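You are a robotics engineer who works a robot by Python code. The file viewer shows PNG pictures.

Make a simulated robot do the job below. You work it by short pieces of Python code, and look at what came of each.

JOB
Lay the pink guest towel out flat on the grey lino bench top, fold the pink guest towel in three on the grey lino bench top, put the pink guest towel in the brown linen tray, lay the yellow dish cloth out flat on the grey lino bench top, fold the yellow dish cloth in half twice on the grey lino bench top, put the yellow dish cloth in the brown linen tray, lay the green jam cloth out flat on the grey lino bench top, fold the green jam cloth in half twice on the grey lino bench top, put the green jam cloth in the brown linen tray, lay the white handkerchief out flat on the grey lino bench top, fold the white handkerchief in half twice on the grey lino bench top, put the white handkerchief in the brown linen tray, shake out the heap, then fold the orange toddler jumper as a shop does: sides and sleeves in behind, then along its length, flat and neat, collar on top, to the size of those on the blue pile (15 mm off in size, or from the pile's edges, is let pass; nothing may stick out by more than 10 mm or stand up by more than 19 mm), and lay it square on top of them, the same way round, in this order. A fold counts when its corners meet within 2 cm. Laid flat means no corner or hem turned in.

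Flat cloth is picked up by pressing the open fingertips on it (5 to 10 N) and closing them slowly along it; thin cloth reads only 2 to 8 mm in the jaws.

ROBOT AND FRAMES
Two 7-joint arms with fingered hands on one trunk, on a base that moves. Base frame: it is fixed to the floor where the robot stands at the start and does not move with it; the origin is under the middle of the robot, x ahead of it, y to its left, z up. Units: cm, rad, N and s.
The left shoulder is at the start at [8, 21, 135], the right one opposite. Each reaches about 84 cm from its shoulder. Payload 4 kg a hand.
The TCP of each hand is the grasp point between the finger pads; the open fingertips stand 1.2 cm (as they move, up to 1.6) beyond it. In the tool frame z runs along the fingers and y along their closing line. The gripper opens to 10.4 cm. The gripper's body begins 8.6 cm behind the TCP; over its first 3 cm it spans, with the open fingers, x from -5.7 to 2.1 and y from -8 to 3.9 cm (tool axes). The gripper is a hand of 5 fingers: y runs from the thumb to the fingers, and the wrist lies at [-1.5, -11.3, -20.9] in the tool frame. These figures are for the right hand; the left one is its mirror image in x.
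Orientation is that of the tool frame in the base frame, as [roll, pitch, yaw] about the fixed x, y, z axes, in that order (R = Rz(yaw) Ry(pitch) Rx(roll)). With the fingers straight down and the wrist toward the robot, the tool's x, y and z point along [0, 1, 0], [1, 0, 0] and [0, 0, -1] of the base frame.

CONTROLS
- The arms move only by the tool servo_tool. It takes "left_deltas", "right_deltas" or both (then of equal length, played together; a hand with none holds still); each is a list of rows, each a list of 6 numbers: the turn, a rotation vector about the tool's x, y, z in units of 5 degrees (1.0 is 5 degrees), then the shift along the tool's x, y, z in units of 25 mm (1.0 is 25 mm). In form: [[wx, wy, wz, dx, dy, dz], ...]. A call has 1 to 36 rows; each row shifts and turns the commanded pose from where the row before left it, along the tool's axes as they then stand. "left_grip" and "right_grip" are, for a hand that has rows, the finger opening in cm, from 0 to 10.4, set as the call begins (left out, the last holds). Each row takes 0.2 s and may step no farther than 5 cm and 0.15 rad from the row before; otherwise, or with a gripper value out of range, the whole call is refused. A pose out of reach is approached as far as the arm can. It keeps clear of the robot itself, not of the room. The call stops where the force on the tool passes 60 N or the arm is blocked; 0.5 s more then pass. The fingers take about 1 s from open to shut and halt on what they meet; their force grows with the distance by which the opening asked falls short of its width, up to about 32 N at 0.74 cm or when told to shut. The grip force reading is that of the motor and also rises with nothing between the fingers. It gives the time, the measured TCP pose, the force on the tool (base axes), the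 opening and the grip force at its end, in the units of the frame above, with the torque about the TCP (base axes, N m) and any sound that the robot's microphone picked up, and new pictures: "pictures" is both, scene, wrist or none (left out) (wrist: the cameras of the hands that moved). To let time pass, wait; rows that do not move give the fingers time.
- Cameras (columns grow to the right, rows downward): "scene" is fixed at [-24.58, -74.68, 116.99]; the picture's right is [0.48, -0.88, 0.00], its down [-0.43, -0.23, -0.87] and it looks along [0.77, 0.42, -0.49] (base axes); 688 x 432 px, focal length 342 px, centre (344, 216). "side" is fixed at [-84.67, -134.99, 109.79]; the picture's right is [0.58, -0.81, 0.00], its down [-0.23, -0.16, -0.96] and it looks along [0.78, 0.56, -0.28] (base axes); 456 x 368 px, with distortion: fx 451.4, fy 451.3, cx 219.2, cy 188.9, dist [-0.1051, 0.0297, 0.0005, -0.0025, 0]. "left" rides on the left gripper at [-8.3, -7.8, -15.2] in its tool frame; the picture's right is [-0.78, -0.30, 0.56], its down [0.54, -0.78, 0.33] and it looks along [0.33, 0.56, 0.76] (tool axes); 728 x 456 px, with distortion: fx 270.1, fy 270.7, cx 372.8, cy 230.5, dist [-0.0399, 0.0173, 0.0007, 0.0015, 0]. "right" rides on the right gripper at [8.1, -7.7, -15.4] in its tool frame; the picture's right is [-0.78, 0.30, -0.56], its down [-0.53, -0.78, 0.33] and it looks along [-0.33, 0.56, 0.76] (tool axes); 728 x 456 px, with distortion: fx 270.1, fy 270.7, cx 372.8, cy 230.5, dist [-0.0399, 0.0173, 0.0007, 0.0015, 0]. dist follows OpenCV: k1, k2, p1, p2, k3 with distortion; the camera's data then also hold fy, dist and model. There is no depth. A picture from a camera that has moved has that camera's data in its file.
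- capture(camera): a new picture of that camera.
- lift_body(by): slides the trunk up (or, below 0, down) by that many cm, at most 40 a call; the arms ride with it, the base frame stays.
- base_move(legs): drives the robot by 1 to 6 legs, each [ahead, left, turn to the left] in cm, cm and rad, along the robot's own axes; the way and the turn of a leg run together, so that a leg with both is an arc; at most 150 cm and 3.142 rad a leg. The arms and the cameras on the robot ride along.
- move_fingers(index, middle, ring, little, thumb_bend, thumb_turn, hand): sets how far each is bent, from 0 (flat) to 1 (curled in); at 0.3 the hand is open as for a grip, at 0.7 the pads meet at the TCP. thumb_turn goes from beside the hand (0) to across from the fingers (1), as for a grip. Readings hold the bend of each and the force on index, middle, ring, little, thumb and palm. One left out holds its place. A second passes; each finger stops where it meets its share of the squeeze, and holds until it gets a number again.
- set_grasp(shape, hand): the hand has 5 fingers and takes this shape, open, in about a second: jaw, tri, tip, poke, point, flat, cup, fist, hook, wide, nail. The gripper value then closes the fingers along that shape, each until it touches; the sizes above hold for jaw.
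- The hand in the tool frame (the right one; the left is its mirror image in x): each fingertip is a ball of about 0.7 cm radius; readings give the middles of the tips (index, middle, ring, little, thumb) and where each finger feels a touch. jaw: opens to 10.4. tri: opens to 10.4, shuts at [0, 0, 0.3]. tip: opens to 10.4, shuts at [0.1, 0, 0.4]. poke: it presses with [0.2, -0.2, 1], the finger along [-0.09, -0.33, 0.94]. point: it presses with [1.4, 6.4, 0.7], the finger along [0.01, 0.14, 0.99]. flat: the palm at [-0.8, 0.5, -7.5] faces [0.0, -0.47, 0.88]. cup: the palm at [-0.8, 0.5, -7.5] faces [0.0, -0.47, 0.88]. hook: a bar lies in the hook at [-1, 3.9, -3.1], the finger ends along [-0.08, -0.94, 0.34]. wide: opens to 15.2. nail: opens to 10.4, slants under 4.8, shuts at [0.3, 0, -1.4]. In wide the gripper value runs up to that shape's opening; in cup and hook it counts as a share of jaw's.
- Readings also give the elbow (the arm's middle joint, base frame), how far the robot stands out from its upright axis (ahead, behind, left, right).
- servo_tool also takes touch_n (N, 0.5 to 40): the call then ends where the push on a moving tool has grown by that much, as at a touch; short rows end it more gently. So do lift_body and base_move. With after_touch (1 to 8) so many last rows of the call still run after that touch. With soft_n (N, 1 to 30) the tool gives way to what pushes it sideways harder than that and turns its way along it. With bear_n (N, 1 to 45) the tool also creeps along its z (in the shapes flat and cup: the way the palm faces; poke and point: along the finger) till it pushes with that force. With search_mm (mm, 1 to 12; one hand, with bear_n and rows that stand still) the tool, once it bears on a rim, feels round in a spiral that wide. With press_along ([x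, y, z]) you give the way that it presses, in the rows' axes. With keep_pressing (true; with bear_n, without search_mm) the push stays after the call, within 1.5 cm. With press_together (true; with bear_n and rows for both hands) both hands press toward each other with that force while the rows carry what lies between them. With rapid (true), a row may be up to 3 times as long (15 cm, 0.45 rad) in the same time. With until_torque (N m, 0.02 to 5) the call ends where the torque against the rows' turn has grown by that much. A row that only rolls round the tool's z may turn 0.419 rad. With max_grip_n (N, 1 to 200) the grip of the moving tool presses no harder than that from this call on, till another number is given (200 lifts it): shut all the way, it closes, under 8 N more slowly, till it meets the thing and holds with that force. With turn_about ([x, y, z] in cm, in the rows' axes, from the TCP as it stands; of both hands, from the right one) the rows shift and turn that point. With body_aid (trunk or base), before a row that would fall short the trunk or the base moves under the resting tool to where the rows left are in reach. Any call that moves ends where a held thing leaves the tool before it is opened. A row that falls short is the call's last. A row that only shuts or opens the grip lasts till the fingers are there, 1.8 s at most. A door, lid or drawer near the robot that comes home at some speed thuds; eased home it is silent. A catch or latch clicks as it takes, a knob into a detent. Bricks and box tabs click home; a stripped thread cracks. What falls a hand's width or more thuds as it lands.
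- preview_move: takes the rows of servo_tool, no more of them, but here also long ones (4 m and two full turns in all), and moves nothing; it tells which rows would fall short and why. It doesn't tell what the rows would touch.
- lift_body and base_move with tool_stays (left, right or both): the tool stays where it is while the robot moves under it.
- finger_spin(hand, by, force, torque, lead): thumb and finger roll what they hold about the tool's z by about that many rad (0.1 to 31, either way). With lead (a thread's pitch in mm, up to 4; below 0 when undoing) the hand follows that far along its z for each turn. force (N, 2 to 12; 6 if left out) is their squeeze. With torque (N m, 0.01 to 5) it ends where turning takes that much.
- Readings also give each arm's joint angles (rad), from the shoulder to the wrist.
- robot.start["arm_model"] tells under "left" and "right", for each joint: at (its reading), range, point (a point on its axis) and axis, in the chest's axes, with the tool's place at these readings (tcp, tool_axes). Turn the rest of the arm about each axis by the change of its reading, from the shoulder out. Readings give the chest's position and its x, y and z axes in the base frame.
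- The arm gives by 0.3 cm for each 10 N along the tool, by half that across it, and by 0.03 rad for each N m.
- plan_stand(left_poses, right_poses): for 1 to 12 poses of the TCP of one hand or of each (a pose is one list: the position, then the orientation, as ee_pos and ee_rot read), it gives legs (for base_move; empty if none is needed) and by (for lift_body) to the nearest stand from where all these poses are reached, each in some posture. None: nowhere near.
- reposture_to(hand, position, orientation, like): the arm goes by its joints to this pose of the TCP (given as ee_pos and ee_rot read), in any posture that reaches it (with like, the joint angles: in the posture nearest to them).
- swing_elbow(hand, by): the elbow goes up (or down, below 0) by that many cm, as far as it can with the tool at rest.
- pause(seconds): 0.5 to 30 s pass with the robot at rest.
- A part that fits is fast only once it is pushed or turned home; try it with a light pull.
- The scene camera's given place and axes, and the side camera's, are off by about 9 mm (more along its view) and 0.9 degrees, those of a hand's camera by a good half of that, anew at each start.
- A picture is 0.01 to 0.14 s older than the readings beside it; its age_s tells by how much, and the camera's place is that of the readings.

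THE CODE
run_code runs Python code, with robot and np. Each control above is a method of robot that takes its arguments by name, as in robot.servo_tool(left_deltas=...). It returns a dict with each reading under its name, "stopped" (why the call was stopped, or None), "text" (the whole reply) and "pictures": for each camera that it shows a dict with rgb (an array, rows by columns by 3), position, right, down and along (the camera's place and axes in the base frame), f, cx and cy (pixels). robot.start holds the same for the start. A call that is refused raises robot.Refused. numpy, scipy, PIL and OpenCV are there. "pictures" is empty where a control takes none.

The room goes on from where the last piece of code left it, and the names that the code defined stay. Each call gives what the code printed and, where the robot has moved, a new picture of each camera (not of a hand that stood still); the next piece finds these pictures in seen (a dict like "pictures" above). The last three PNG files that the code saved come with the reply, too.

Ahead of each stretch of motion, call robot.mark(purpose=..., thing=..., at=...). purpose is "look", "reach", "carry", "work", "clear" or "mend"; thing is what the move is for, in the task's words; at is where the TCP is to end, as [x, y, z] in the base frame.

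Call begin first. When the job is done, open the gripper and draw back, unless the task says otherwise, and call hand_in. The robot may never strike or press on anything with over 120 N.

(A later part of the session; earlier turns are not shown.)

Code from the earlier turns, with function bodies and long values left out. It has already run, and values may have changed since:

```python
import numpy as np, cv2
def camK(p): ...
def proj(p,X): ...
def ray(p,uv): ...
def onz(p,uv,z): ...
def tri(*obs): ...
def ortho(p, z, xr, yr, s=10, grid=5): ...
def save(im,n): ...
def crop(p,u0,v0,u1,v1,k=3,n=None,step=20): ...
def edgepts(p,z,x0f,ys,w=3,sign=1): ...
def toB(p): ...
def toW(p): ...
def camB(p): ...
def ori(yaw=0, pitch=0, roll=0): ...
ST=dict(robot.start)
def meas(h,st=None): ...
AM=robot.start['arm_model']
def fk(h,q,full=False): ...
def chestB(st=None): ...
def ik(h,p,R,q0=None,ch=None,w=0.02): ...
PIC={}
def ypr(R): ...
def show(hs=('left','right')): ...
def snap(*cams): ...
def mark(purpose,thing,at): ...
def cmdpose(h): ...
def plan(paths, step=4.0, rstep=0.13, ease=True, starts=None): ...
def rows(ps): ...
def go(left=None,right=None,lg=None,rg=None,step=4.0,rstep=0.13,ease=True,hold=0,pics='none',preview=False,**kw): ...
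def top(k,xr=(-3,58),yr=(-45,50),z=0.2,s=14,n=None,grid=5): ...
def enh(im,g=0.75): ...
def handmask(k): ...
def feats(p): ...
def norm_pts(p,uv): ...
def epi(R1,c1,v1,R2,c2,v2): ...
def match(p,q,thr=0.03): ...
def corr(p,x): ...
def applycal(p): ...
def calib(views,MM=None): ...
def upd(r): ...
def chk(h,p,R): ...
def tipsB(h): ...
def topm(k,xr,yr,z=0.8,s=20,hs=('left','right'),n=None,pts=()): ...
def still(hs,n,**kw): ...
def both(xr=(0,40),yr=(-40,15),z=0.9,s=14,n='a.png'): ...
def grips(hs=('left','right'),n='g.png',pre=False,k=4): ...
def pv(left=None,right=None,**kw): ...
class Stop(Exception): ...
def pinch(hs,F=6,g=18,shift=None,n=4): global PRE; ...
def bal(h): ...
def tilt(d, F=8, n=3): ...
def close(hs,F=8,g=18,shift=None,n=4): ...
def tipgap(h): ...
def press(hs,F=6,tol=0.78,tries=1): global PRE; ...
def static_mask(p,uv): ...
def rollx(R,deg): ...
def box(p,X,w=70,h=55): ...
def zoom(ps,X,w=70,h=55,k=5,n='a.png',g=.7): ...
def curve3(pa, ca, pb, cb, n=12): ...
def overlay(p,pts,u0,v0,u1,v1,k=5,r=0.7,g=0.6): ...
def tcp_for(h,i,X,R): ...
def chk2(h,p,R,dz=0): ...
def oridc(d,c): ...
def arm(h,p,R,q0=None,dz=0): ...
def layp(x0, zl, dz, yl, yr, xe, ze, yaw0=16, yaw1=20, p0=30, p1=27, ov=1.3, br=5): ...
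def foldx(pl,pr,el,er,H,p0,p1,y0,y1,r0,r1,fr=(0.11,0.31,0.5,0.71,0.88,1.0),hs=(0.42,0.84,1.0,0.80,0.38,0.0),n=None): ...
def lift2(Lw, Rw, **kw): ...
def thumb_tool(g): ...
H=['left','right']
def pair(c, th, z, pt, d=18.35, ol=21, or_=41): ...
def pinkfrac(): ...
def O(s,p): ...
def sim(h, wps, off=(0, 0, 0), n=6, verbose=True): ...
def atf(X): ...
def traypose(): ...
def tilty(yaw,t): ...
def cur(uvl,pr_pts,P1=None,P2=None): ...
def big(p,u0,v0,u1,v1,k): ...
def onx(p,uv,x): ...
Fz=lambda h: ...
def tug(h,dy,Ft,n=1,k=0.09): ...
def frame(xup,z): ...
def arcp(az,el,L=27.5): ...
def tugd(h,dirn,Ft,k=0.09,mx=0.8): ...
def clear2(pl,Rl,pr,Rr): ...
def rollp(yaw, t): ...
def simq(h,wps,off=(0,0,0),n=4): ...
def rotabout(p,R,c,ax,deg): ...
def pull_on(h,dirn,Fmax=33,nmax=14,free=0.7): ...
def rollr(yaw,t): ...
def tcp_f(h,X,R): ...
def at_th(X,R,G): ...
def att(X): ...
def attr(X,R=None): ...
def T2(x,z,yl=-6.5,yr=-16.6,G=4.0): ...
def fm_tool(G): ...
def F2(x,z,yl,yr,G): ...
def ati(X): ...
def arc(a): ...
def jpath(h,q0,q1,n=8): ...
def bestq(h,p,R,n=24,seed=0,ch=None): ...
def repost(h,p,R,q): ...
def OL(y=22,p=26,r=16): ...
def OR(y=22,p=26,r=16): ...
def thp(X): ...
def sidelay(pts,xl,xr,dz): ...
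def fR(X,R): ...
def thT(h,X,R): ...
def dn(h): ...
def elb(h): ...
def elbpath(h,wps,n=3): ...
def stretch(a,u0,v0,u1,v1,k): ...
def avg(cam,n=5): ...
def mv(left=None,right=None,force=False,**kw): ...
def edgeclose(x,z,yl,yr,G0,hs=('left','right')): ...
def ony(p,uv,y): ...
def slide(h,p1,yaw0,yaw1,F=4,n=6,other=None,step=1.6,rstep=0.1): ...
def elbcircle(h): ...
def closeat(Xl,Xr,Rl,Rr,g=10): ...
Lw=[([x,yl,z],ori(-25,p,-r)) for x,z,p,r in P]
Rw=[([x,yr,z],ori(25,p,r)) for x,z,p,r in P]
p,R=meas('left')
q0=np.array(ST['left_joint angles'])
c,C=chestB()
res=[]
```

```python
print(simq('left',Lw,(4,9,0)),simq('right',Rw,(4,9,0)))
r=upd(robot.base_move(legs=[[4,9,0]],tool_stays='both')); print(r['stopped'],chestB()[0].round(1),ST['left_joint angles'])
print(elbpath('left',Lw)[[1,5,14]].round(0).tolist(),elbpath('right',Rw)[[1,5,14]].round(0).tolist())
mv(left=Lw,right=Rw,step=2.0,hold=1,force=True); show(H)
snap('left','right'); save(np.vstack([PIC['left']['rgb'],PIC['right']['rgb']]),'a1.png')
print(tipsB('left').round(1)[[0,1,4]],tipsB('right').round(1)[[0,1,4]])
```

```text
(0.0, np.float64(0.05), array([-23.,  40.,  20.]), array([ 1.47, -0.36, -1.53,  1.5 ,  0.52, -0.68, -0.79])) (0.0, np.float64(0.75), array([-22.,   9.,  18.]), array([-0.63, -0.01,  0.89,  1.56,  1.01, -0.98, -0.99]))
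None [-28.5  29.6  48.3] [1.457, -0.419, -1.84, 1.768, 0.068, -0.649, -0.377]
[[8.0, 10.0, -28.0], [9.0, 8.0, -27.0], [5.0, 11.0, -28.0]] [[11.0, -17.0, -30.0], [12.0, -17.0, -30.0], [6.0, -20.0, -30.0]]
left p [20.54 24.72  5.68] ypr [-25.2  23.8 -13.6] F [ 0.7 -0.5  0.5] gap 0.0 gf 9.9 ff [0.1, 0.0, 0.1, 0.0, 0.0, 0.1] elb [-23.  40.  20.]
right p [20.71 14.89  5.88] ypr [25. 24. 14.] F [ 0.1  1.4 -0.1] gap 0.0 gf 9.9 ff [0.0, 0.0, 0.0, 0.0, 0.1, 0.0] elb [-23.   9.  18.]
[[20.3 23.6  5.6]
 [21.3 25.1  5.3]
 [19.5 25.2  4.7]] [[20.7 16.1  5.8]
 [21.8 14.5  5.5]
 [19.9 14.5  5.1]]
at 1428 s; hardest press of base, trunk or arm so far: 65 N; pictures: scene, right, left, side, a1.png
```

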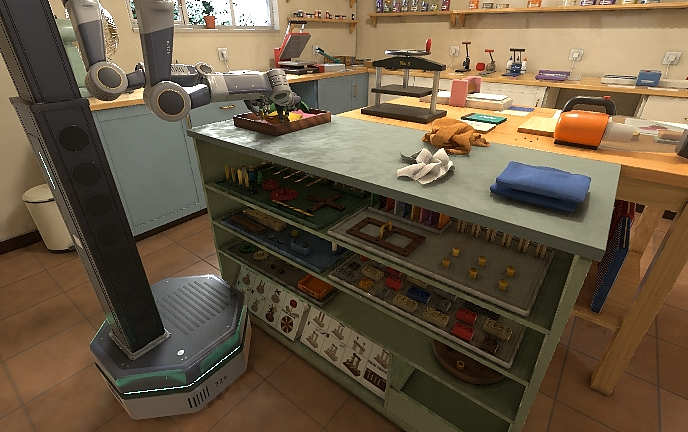

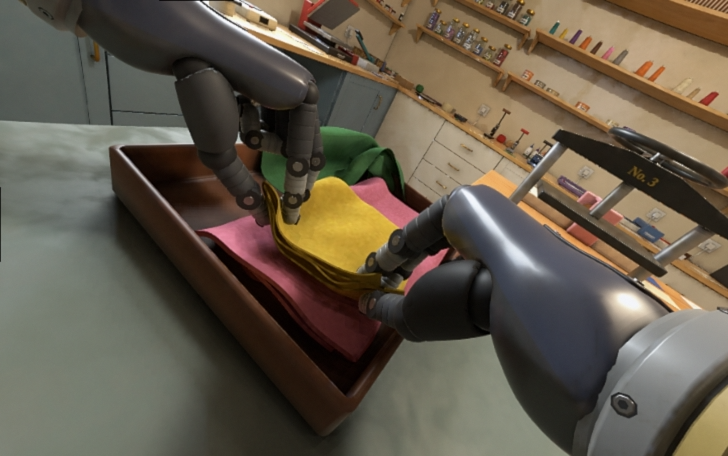

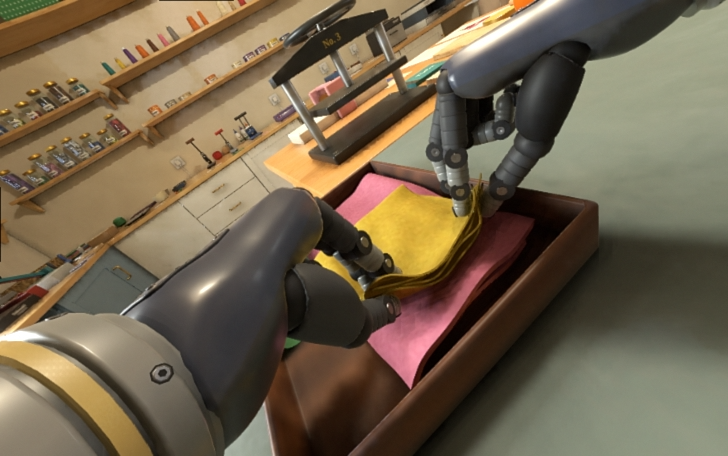

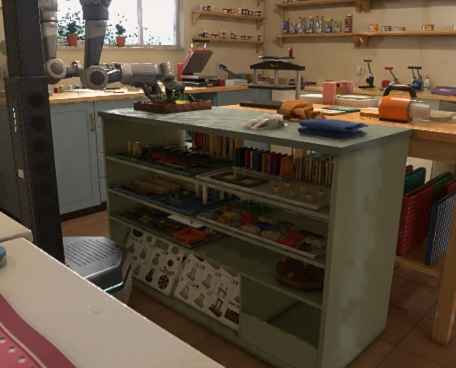

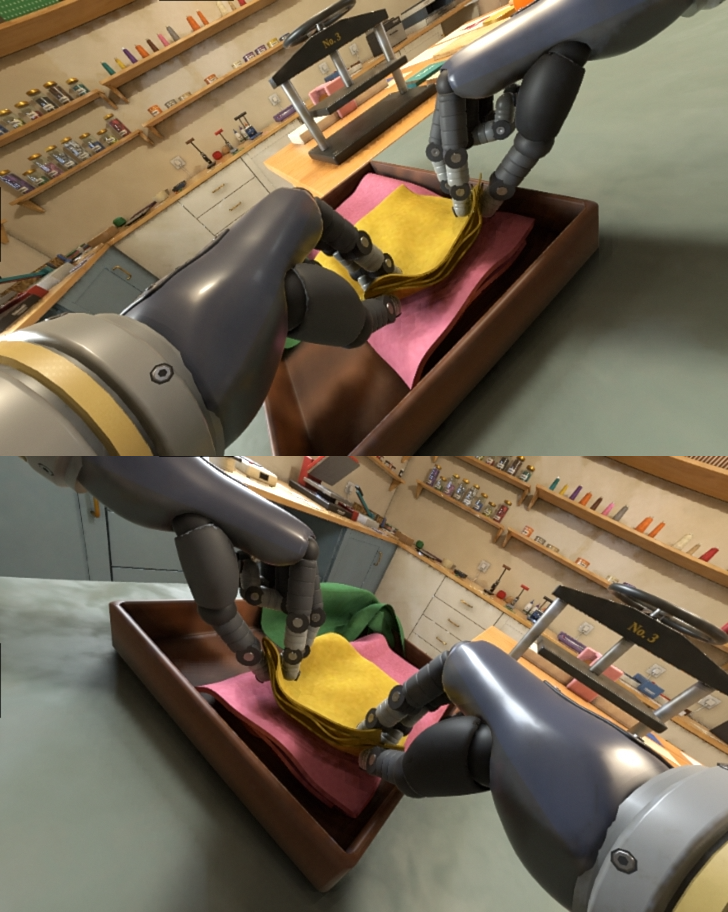

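```python
mark('clear','yellow dish cloth',[18,20,12])
P=[(20.0,6.0,14,14),(18.6,6.0,3,14),(18.0,7.5,3,14),(18,13,12,12)]
Lw=[([x,25.0,z],ori(-22,p,-r)) for x,z,p,r in P]; Rw=[([x,15.2,z],ori(22,p,r)) for x,z,p,r in P]
print([round(clear2(*l,*r)[0],1) for l,r in zip(Lw,Rw)], simq('left',Lw)[:2])
r=mv(left=Lw[:1],right=Rw[:1],lg=2.0,rg=2.0,step=0.6,hold=2,force=True)
r=lift2(Lw[1:],Rw[1:],step=1.3,hold=2,force=True); show(H)
snap('left','right'); save(np.vstack([PIC['left']['rgb'],PIC['right']['rgb']]),'a1.png')
both((12,46),(8,40),z=3.2,s=24,n='b1.png')
```

```text
[np.float64(4.3), np.float64(2.1), np.float64(2.1), np.float64(2.8)] (0.0, np.float64(0.16))
left p [18.03 24.85 13.09] ypr [-22.   11.5 -12.1] F [ 1.   0.7 -0.6] gap 2.08 gf 0.1 ff [0.0, 0.1, 0.0, 0.1, 0.0, 0.0] elb [-23.  33.  24.]
right p [18.01 15.34 13.08] ypr [21.9 11.8 11.8] F [ 0.1  0.1 -0.2] gap 2.18 gf 0.0 ff [0.1, 0.0, 0.1, 0.0, 0.1, 0.0] elb [-21.  10.  18.]
at 1432 s; hardest press of base, trunk or arm so far: 65 N; pictures: scene, right, left, side, a1.png, b1.png
```

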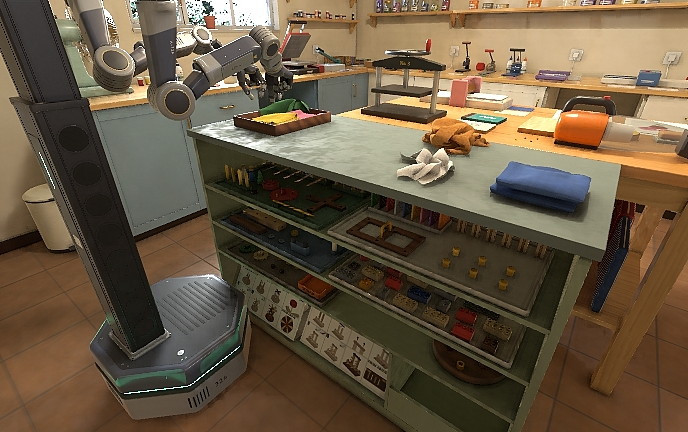

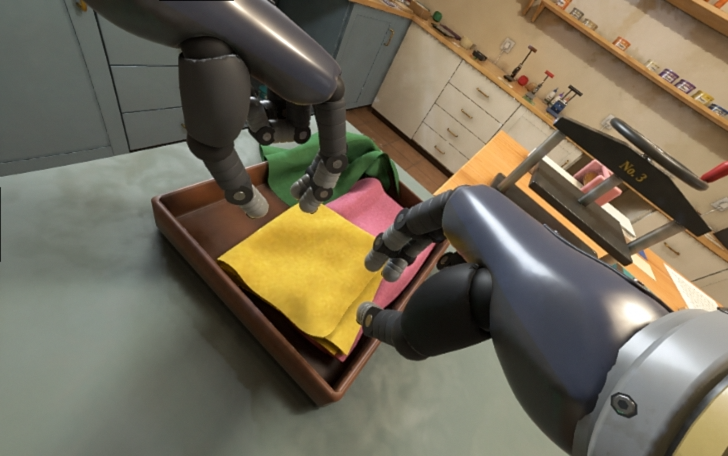

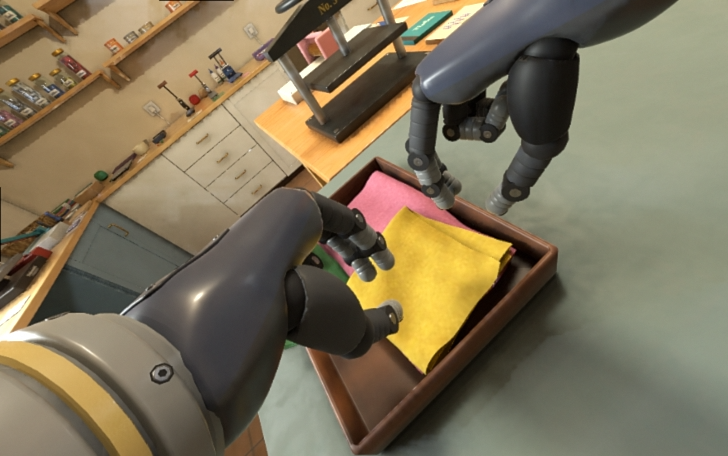

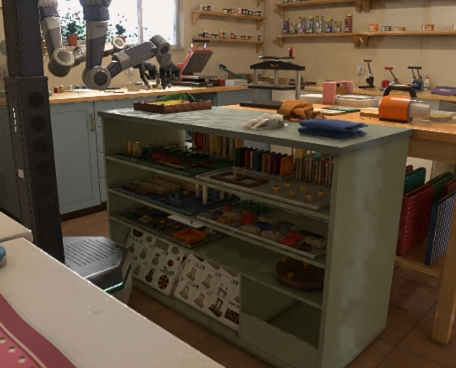

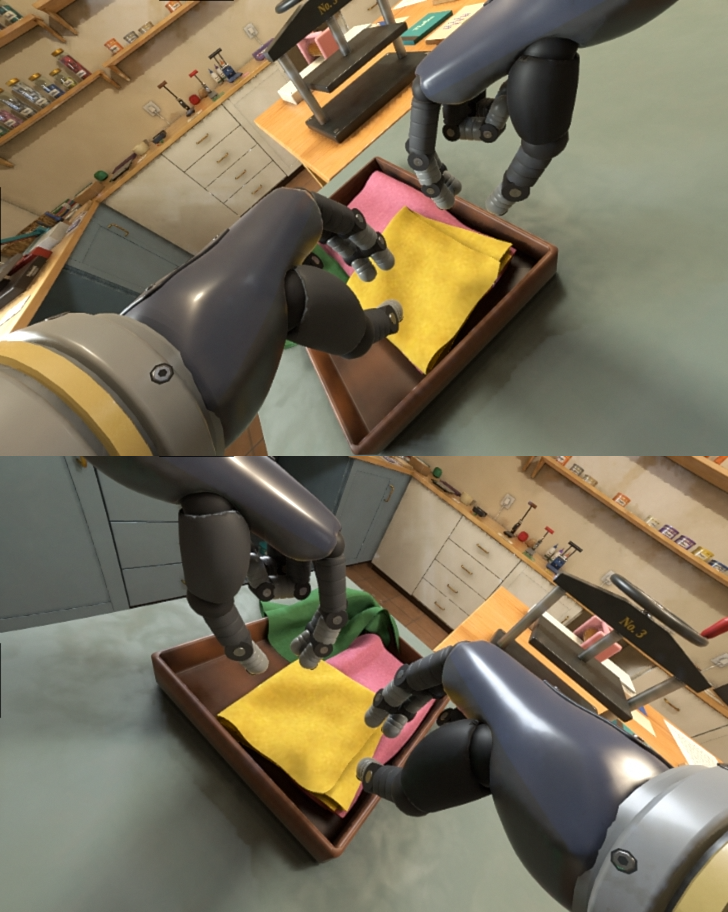

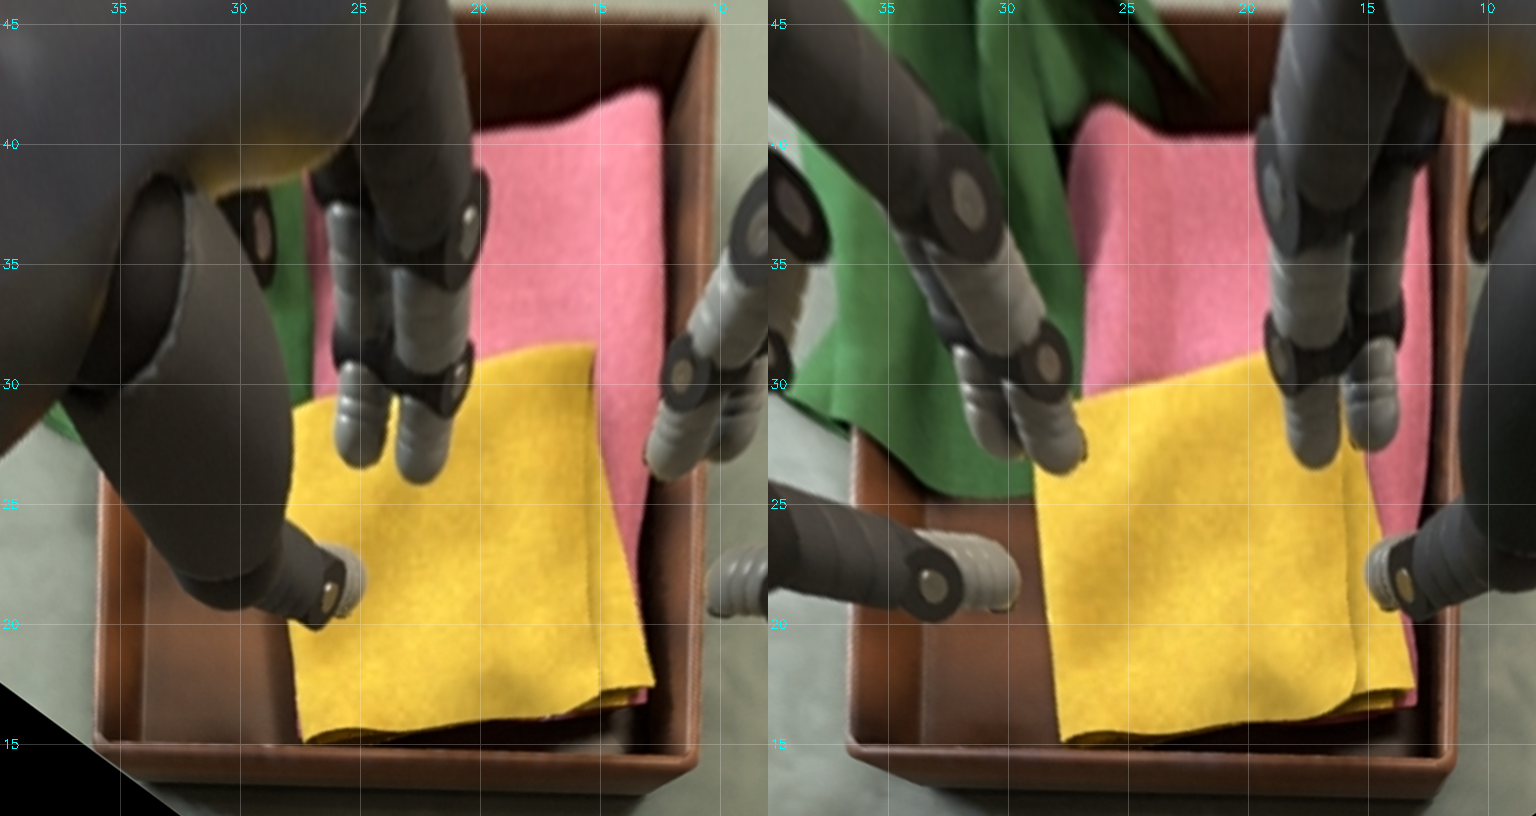

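```python
avg('left',3);avg('right',3)
a=crop(PIC['left'],450,215,540,305,9,step=10); b=crop(PIC['right'],285,285,375,375,9,step=10)
save(np.hstack([a,b]),'a1.png')
a=crop(PIC['left'],380,300,470,390,9,step=10); b=crop(PIC['right'],205,215,295,305,9,step=10)
save(np.hstack([a,b]),'b1.png')
```

```text
at 1432 s; hardest press of base, trunk or arm so far: 65 N; pictures: a1.png, b1.png
```

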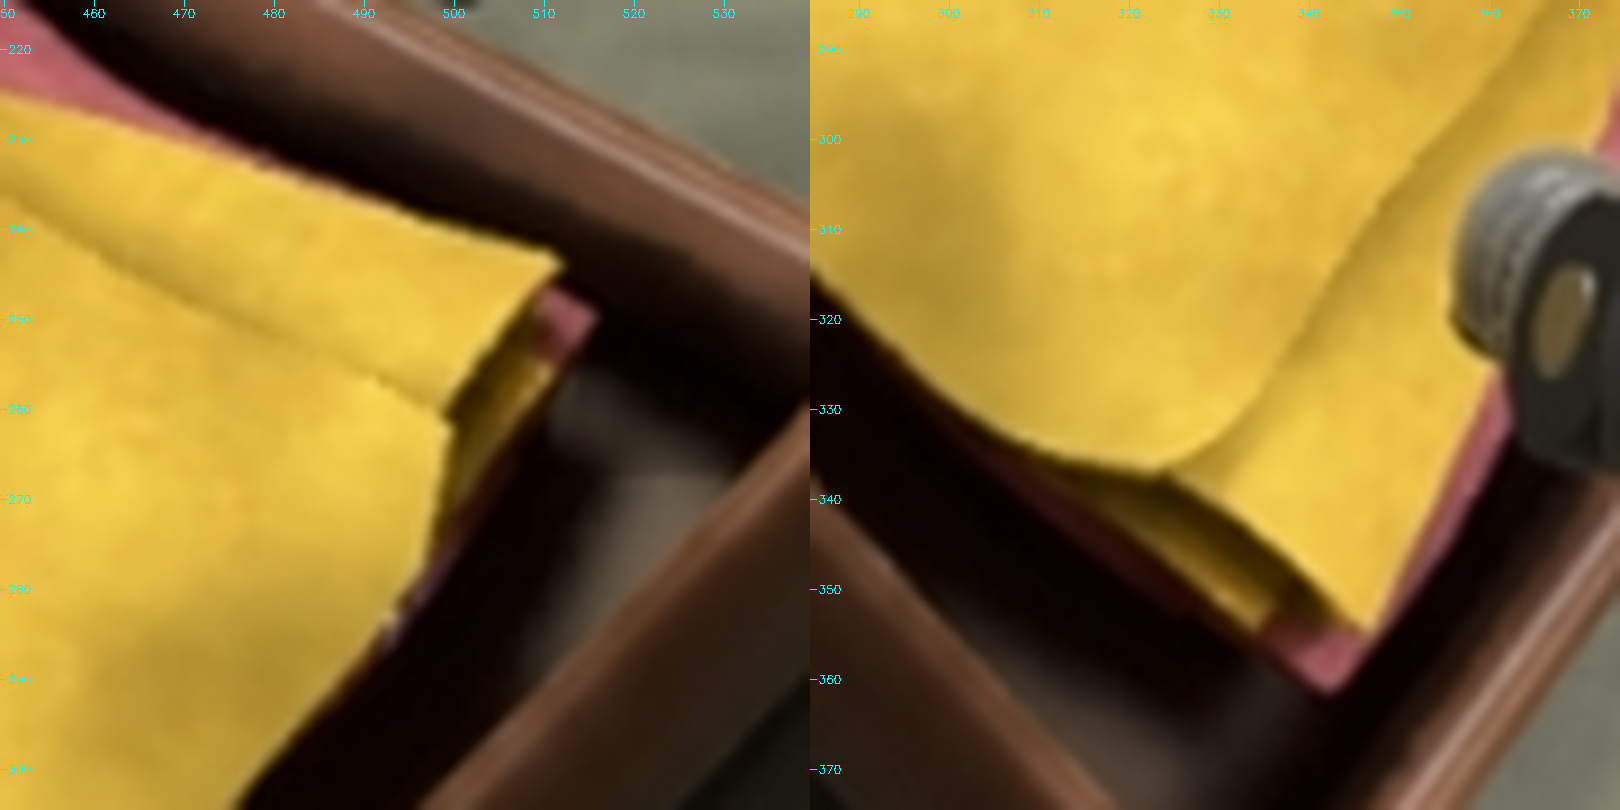

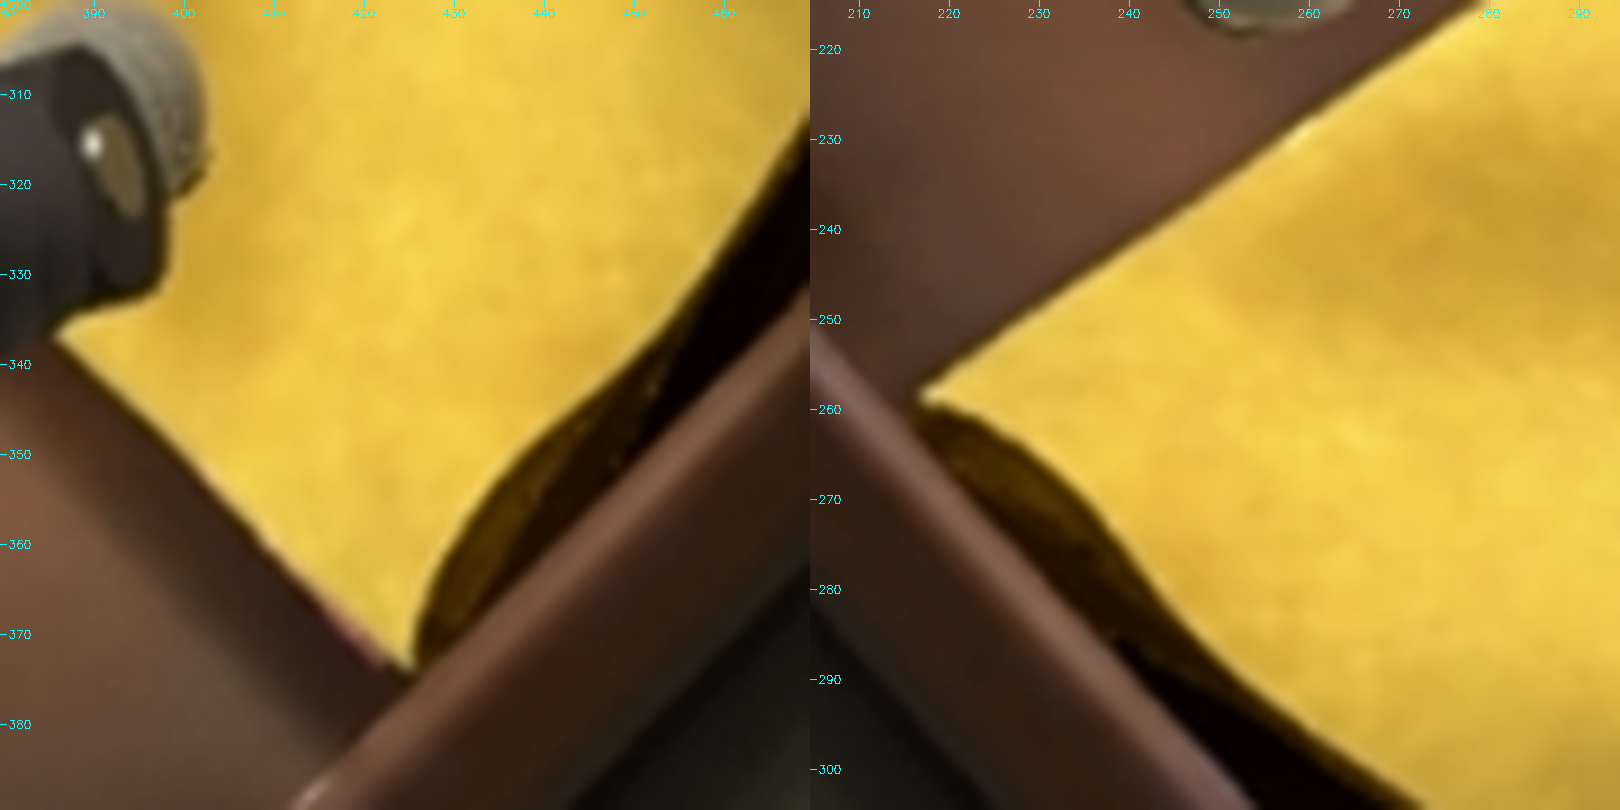

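```python
L_,R_=PIC['left'],PIC['right']
for n,a,b in (('B',(499.5,261.5),(324,337)),("B'",(512,243.5),(347,354.5)),('A',(510.5,256),(335,354.5)),('pink',(516,250),(342.5,361)),('NL',(425.5,374),(217,258.5))): X,e=tri((L_,a),(R_,b)); print(n,X.round(2),e)
```

```text
B [16.33 15.71  4.95] [0.04, 0.04]
B' [17.02 13.17  4.11] [0.02, 0.02]
A [16.74 13.9   3.04] [0.03, 0.03]
pink [16.83 12.99  2.89] [0.0, 0.0]
NL [14.67 27.21  4.37] [0.02, 0.02]
at 1432 s; hardest press of base, trunk or arm so far: 65 N; pictures: none, as the robot has not moved
```

```python
Rr=ori(15,3,8)
mark('mend','yellow dish cloth',[18.6,16.8,5.3])
Lw=[([18,29,13.5],ori(-22,12,-12))]; Rw=[([18.8,18.6,8],Rr)]
print(clear2(*Lw[-1],*Rw[-1]),clear2(*Lw[-1],[18.8,18.6,5.3],Rr))
mv(left=Lw,right=Rw,rg=0.2,step=2,force=True)
mv(right=[([18.8,18.6,5.3],Rr)],step=1.0,hold=1)
snap('left','right'); L1=PIC['left']; R1=PIC['right']; show(['right'])
mv(right=[([18.8,17.3,5.3],Rr)],step=0.4,hold=2,ease=False)
snap('left','right'); show(['right'])
save(np.hstack([top(q,(12,34),(9,31),z=4.0,s=22) for q in (L1,PIC['left'],R1,PIC['right'])]),'a1.png')
```

```text
(np.float64(2.0755103722065833), 9, 9) (np.float64(3.7250392352758244), 9, 9)
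right p [18.82 18.55  5.22] ypr [14.8  3.1  8.1] F [ 0.3 -0.1  0.6] gap 0.03 gf 9.6 ff [0.1, 0.0, 0.0, 0.0, 0.0, 0.1] elb [-21.   9.  18.]
right p [18.78 17.21  5.24] ypr [15.3  3.1  8.2] F [ 0.4  0.3 -0.8] gap 0.03 gf 10.4 ff [0.0, 0.0, 0.0, 0.0, 0.0, 0.1] elb [-21.   9.  18.]
at 1436 s; hardest press of base, trunk or arm so far: 65 N; pictures: scene, right, left, side, a1.png
```

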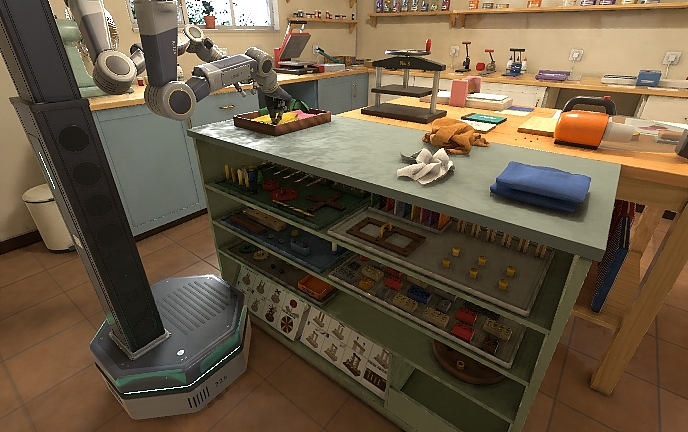

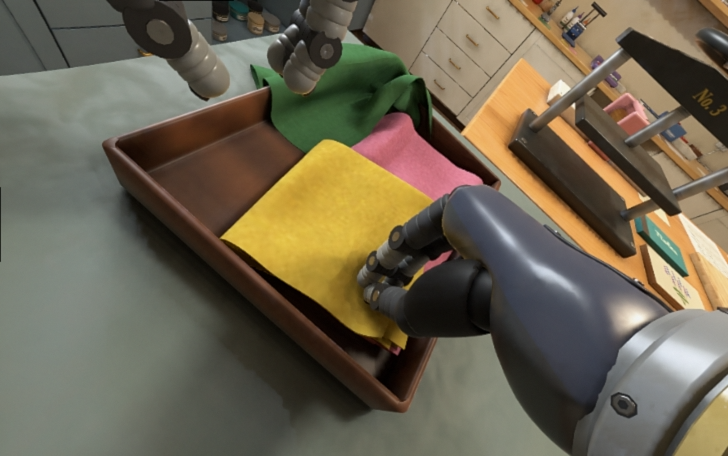

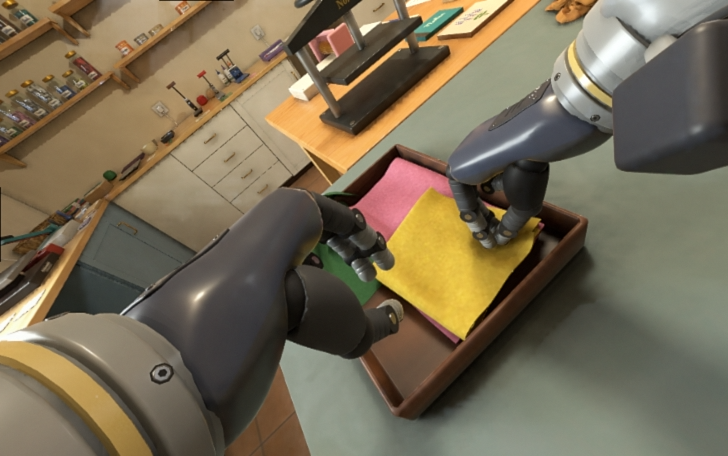

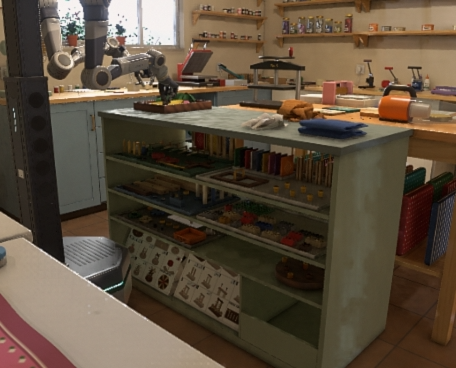

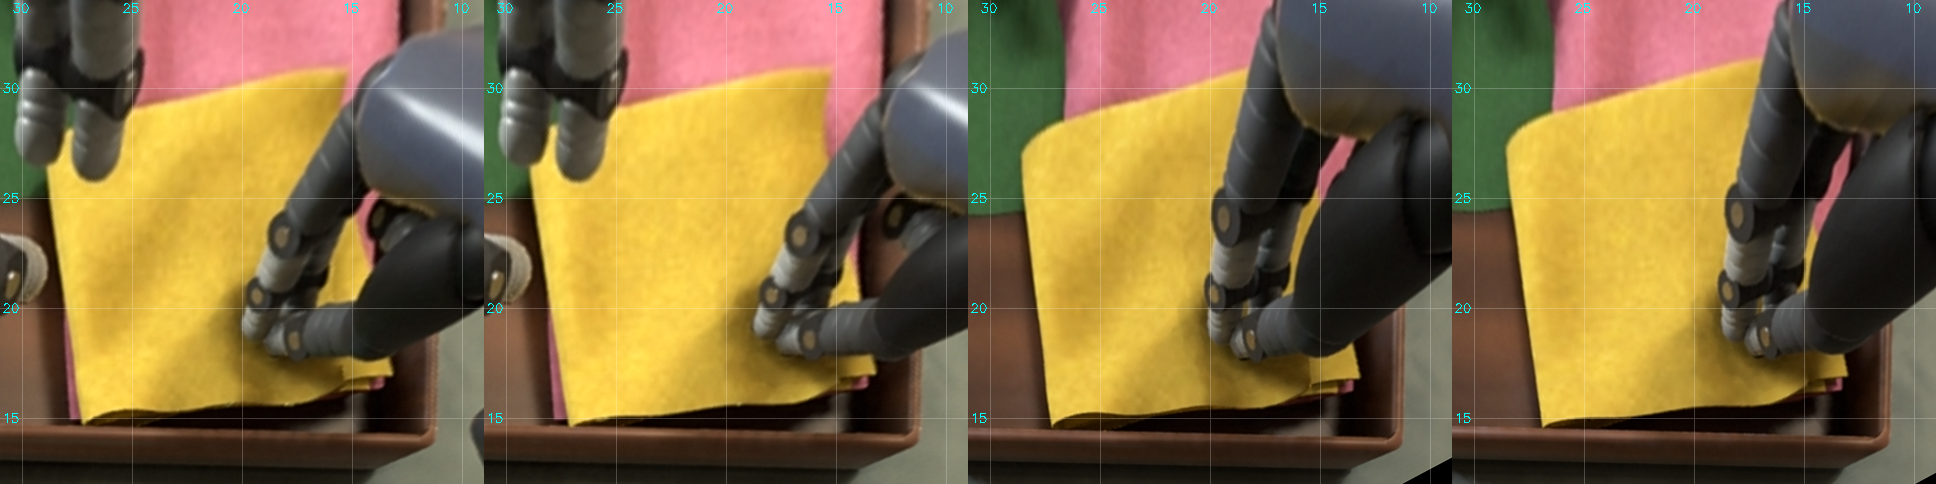

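```python
mv(right=[([18.8,17.3,4.85],Rr),([18.9,16.1,4.85],Rr)],step=0.35,hold=2,ease=False)
snap('left','right'); show(['right']); L1=PIC['left']; R1=PIC['right']
mv(right=[([18.9,16.1,6.5],Rr),([21,16,12],ori(22,12,10))],step=2,hold=2)
snap('left','right')
save(np.hstack([top(q,(12,34),(9,31),z=4.0,s=22) for q in (L1,PIC['left'],R1,PIC['right'])]),'a1.png')
C_=np.array([16.8,14,3.8]); ims=[]
for k in H:
    u,v=[int(t) for t in proj(PIC[k],C_)]; v=min(v,415); ims.append(crop(PIC[k],u-40,v-40,u+40,v+40,9,step=10))
save(np.hstack(ims),'b1.png')
```

```text
right p [18.88 16.18  5.1 ] ypr [14.8  3.2  8.1] F [-0.   0.2  1.1] gap 0.03 gf 9.9 ff [0.0, 0.0, 0.0, 0.0, 0.1, 0.1] elb [-22.   9.  18.]
at 1440 s; hardest press of base, trunk or arm so far: 65 N; pictures: scene, right, side, a1.png, b1.png
```

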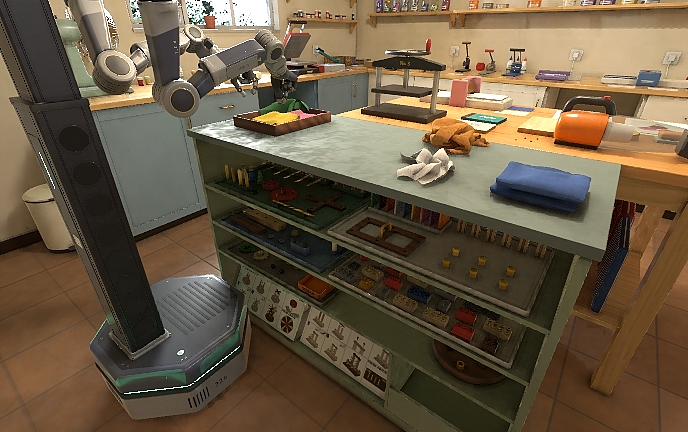

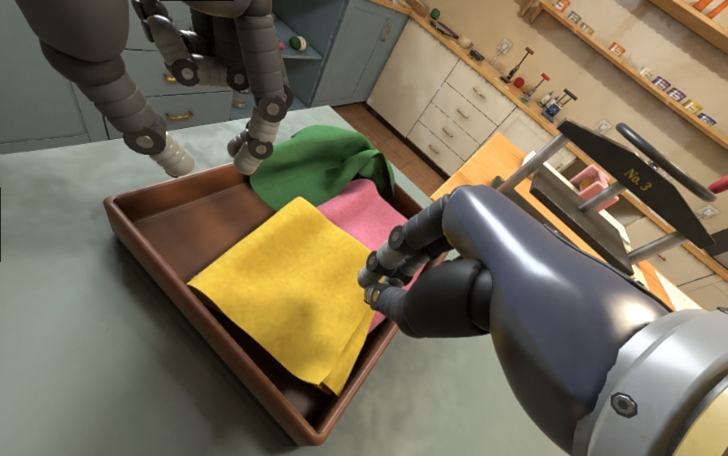

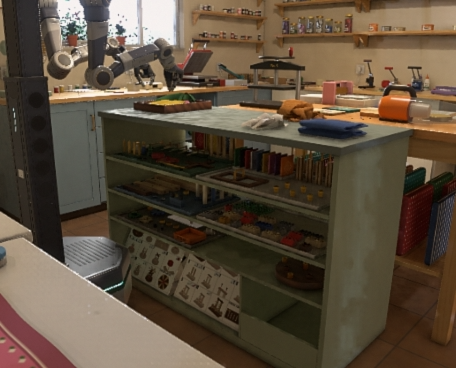

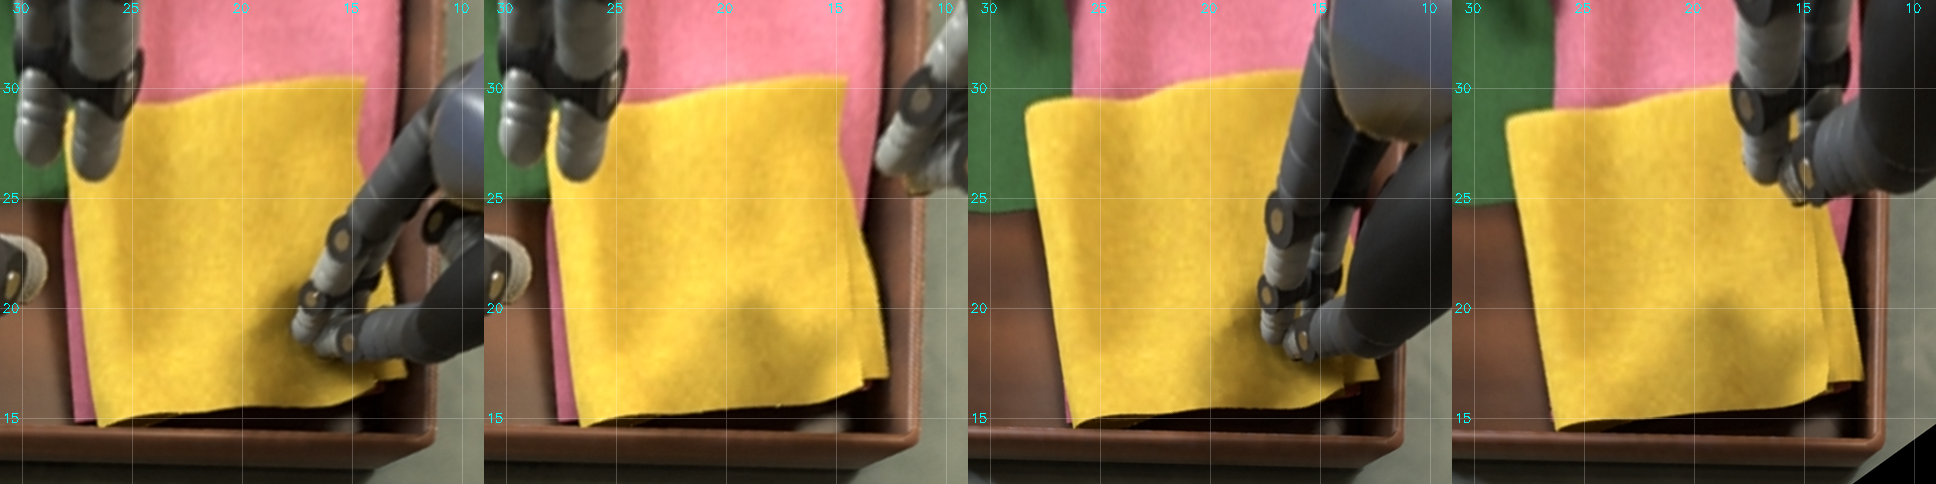

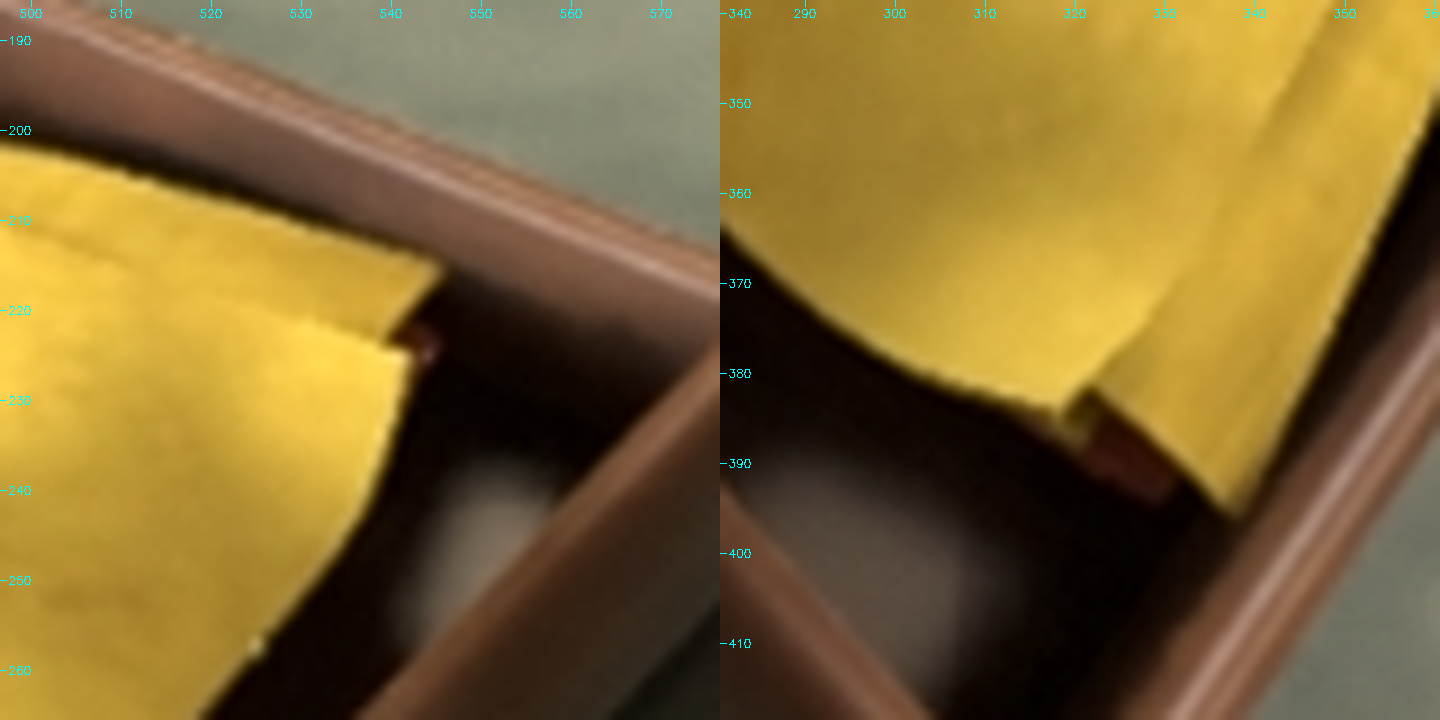

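```python
avg('left',3);avg('right',4);L_,R_=PIC['left'],PIC['right']
for n,a,b in (('B',(542,225),(318.5,385)),("B'",(546,215.5),(338,396)),('pink',(544.5,224),(330,394))): X,e=tri((L_,a),(R_,b)); print(n,X.round(2),e)
print(onz(R_,(321,388),3.1))
im=PIC['right']['rgb'][350:410,280:350].astype(float); im=(255*(im/255)**0.45).astype(np.uint8)
save(cv2.resize(im,None,fx=14,fy=14,interpolation=cv2.INTER_CUBIC),'a1.png')
```

```text
B [16.26 14.02  4.35] [0.08, 0.08]
B' [17.12 12.11  3.16] [0.07, 0.07]
pink [17.05 12.53  2.29] [0.03, 0.03]
[16.57371077 13.52897726  3.1       ]
at 1440 s; hardest press of base, trunk or arm so far: 65 N; pictures: a1.png
```

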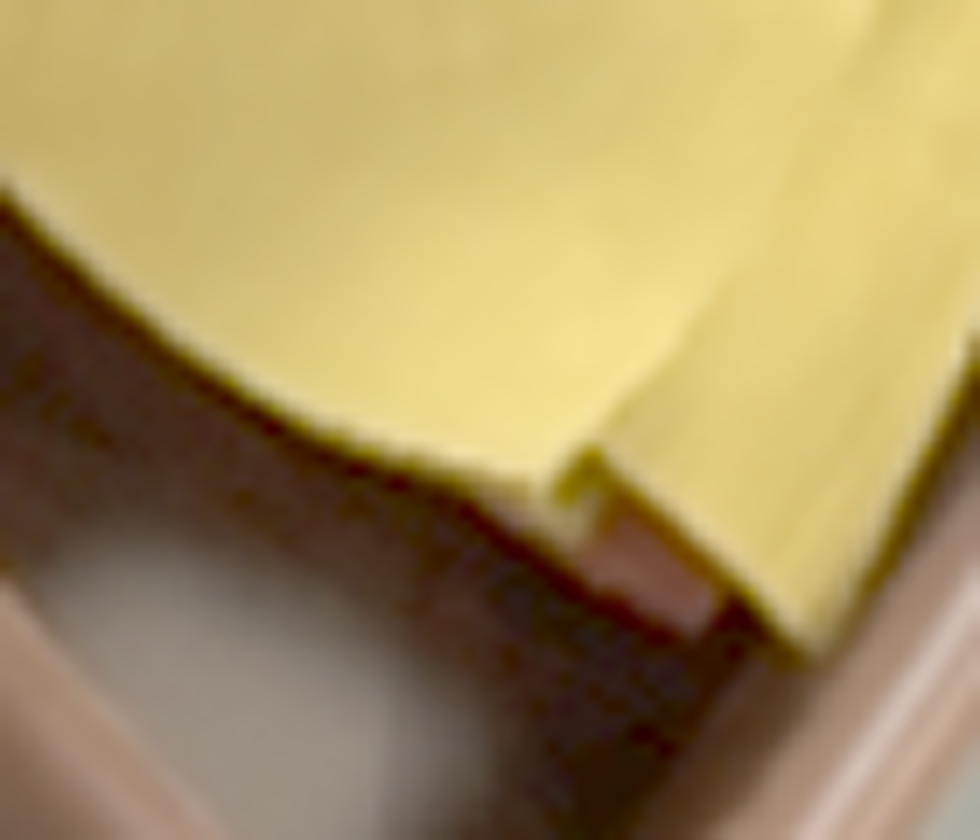

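```python
ims=[]
for k in H:
    u,v=[int(t) for t in proj(PIC[k],np.array([15.2,23.5,3.6]))]; im=PIC[k]['rgb'][v-45:v+45,u-45:u+45].astype(float); im=(255*(im/255)**0.5).astype(np.uint8)
    ims.append(cv2.resize(im,None,fx=10,fy=10,interpolation=cv2.INTER_CUBIC))
save(np.hstack(ims),'a1.png')
```

```text
at 1440 s; hardest press of base, trunk or arm so far: 65 N; pictures: a1.png
```

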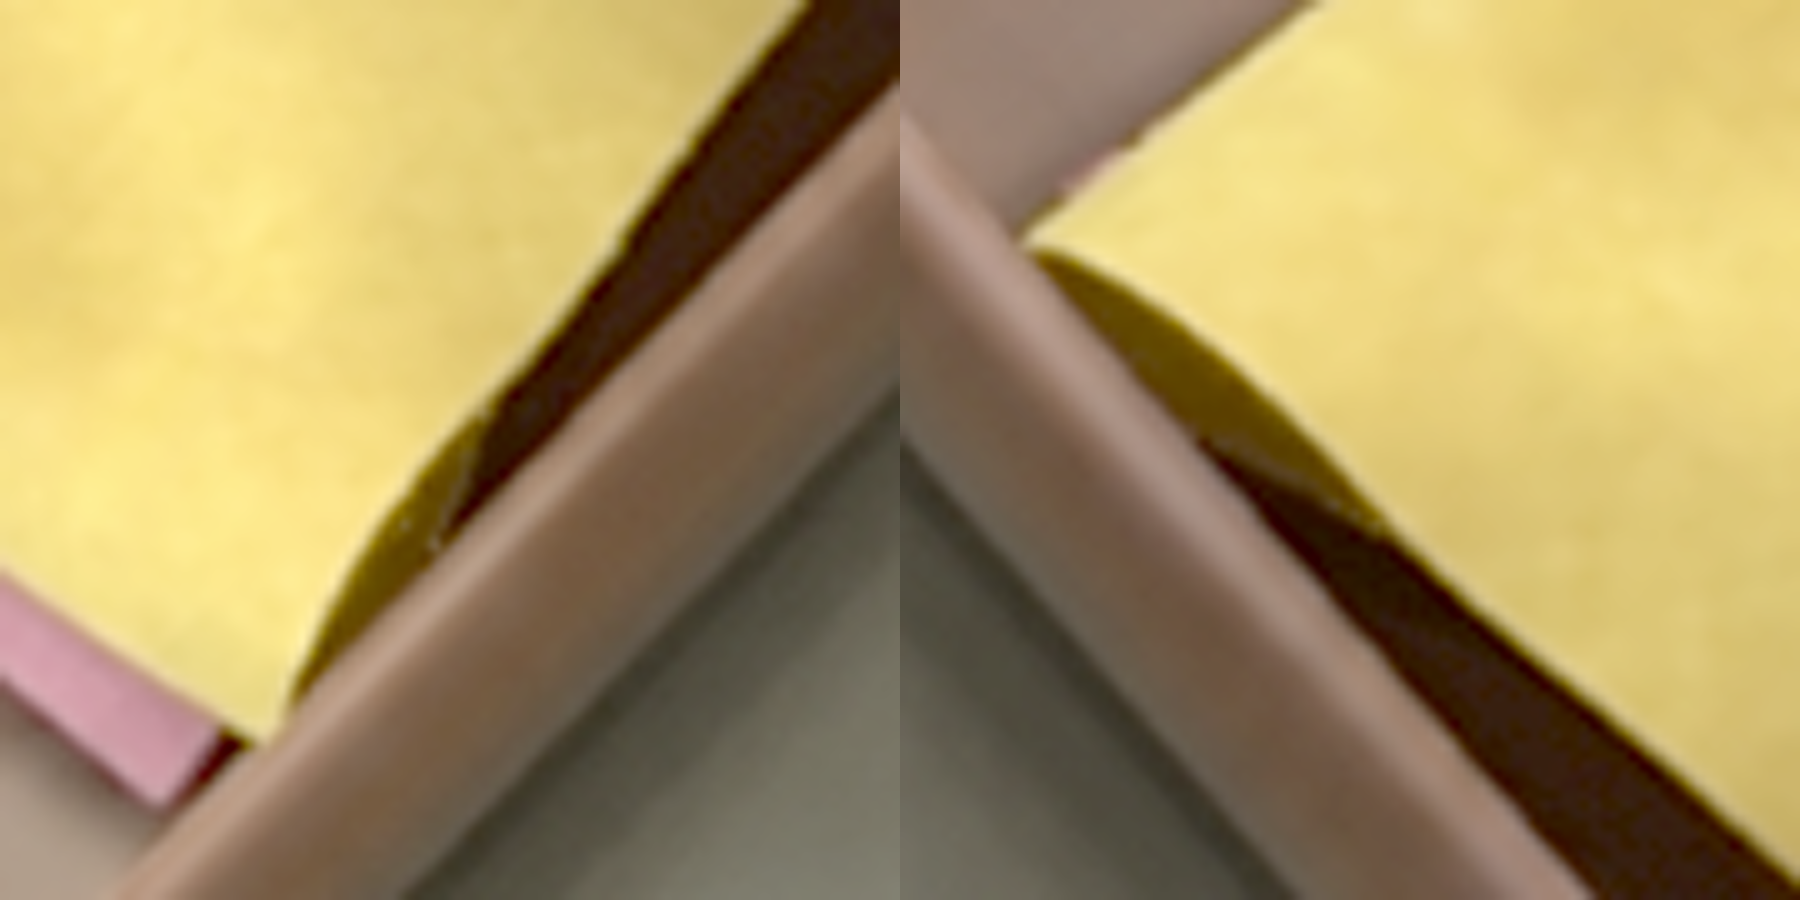

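```python
mark('mend','yellow dish cloth',[18.6,15.4,4.9])
mv(right=[([17.9,16.5,7],Rr),([17.9,16.5,4.9],Rr)],step=1.5,hold=1)
mv(right=[([18.6,15.4,4.9],Rr)],step=0.35,hold=2,ease=False); show(['right'])
mv(right=[([18.6,15.4,6.5],Rr),([21,16,12],ori(22,12,10))],step=2,hold=2)
avg('left',2);avg('right',2)
save(np.hstack([top(q,(12,34),(9,31),z=4.0,s=30) for q in (PIC['left'],PIC['right'])]),'a1.png')
C_=np.array([16.8,13.5,3.8]); ims=[]
for k in H:
    u,v=[int(t) for t in proj(PIC[k],C_)]; v=min(v,415); ims.append(crop(PIC[k],u-40,v-40,u+40,v+40,9,step=10))
save(np.hstack(ims),'b1.png')
```

```text
right p [18.57 15.62  4.84] ypr [15.1  2.7  8.1] F [-1.2 -0.1  0.3] gap 0.03 gf 10.5 ff [0.1, 0.1, 0.1, 0.0, 0.1, 0.0] elb [-22.   9.  18.]
at 1445 s; hardest press of base, trunk or arm so far: 65 N; pictures: scene, side, a1.png, b1.png
```

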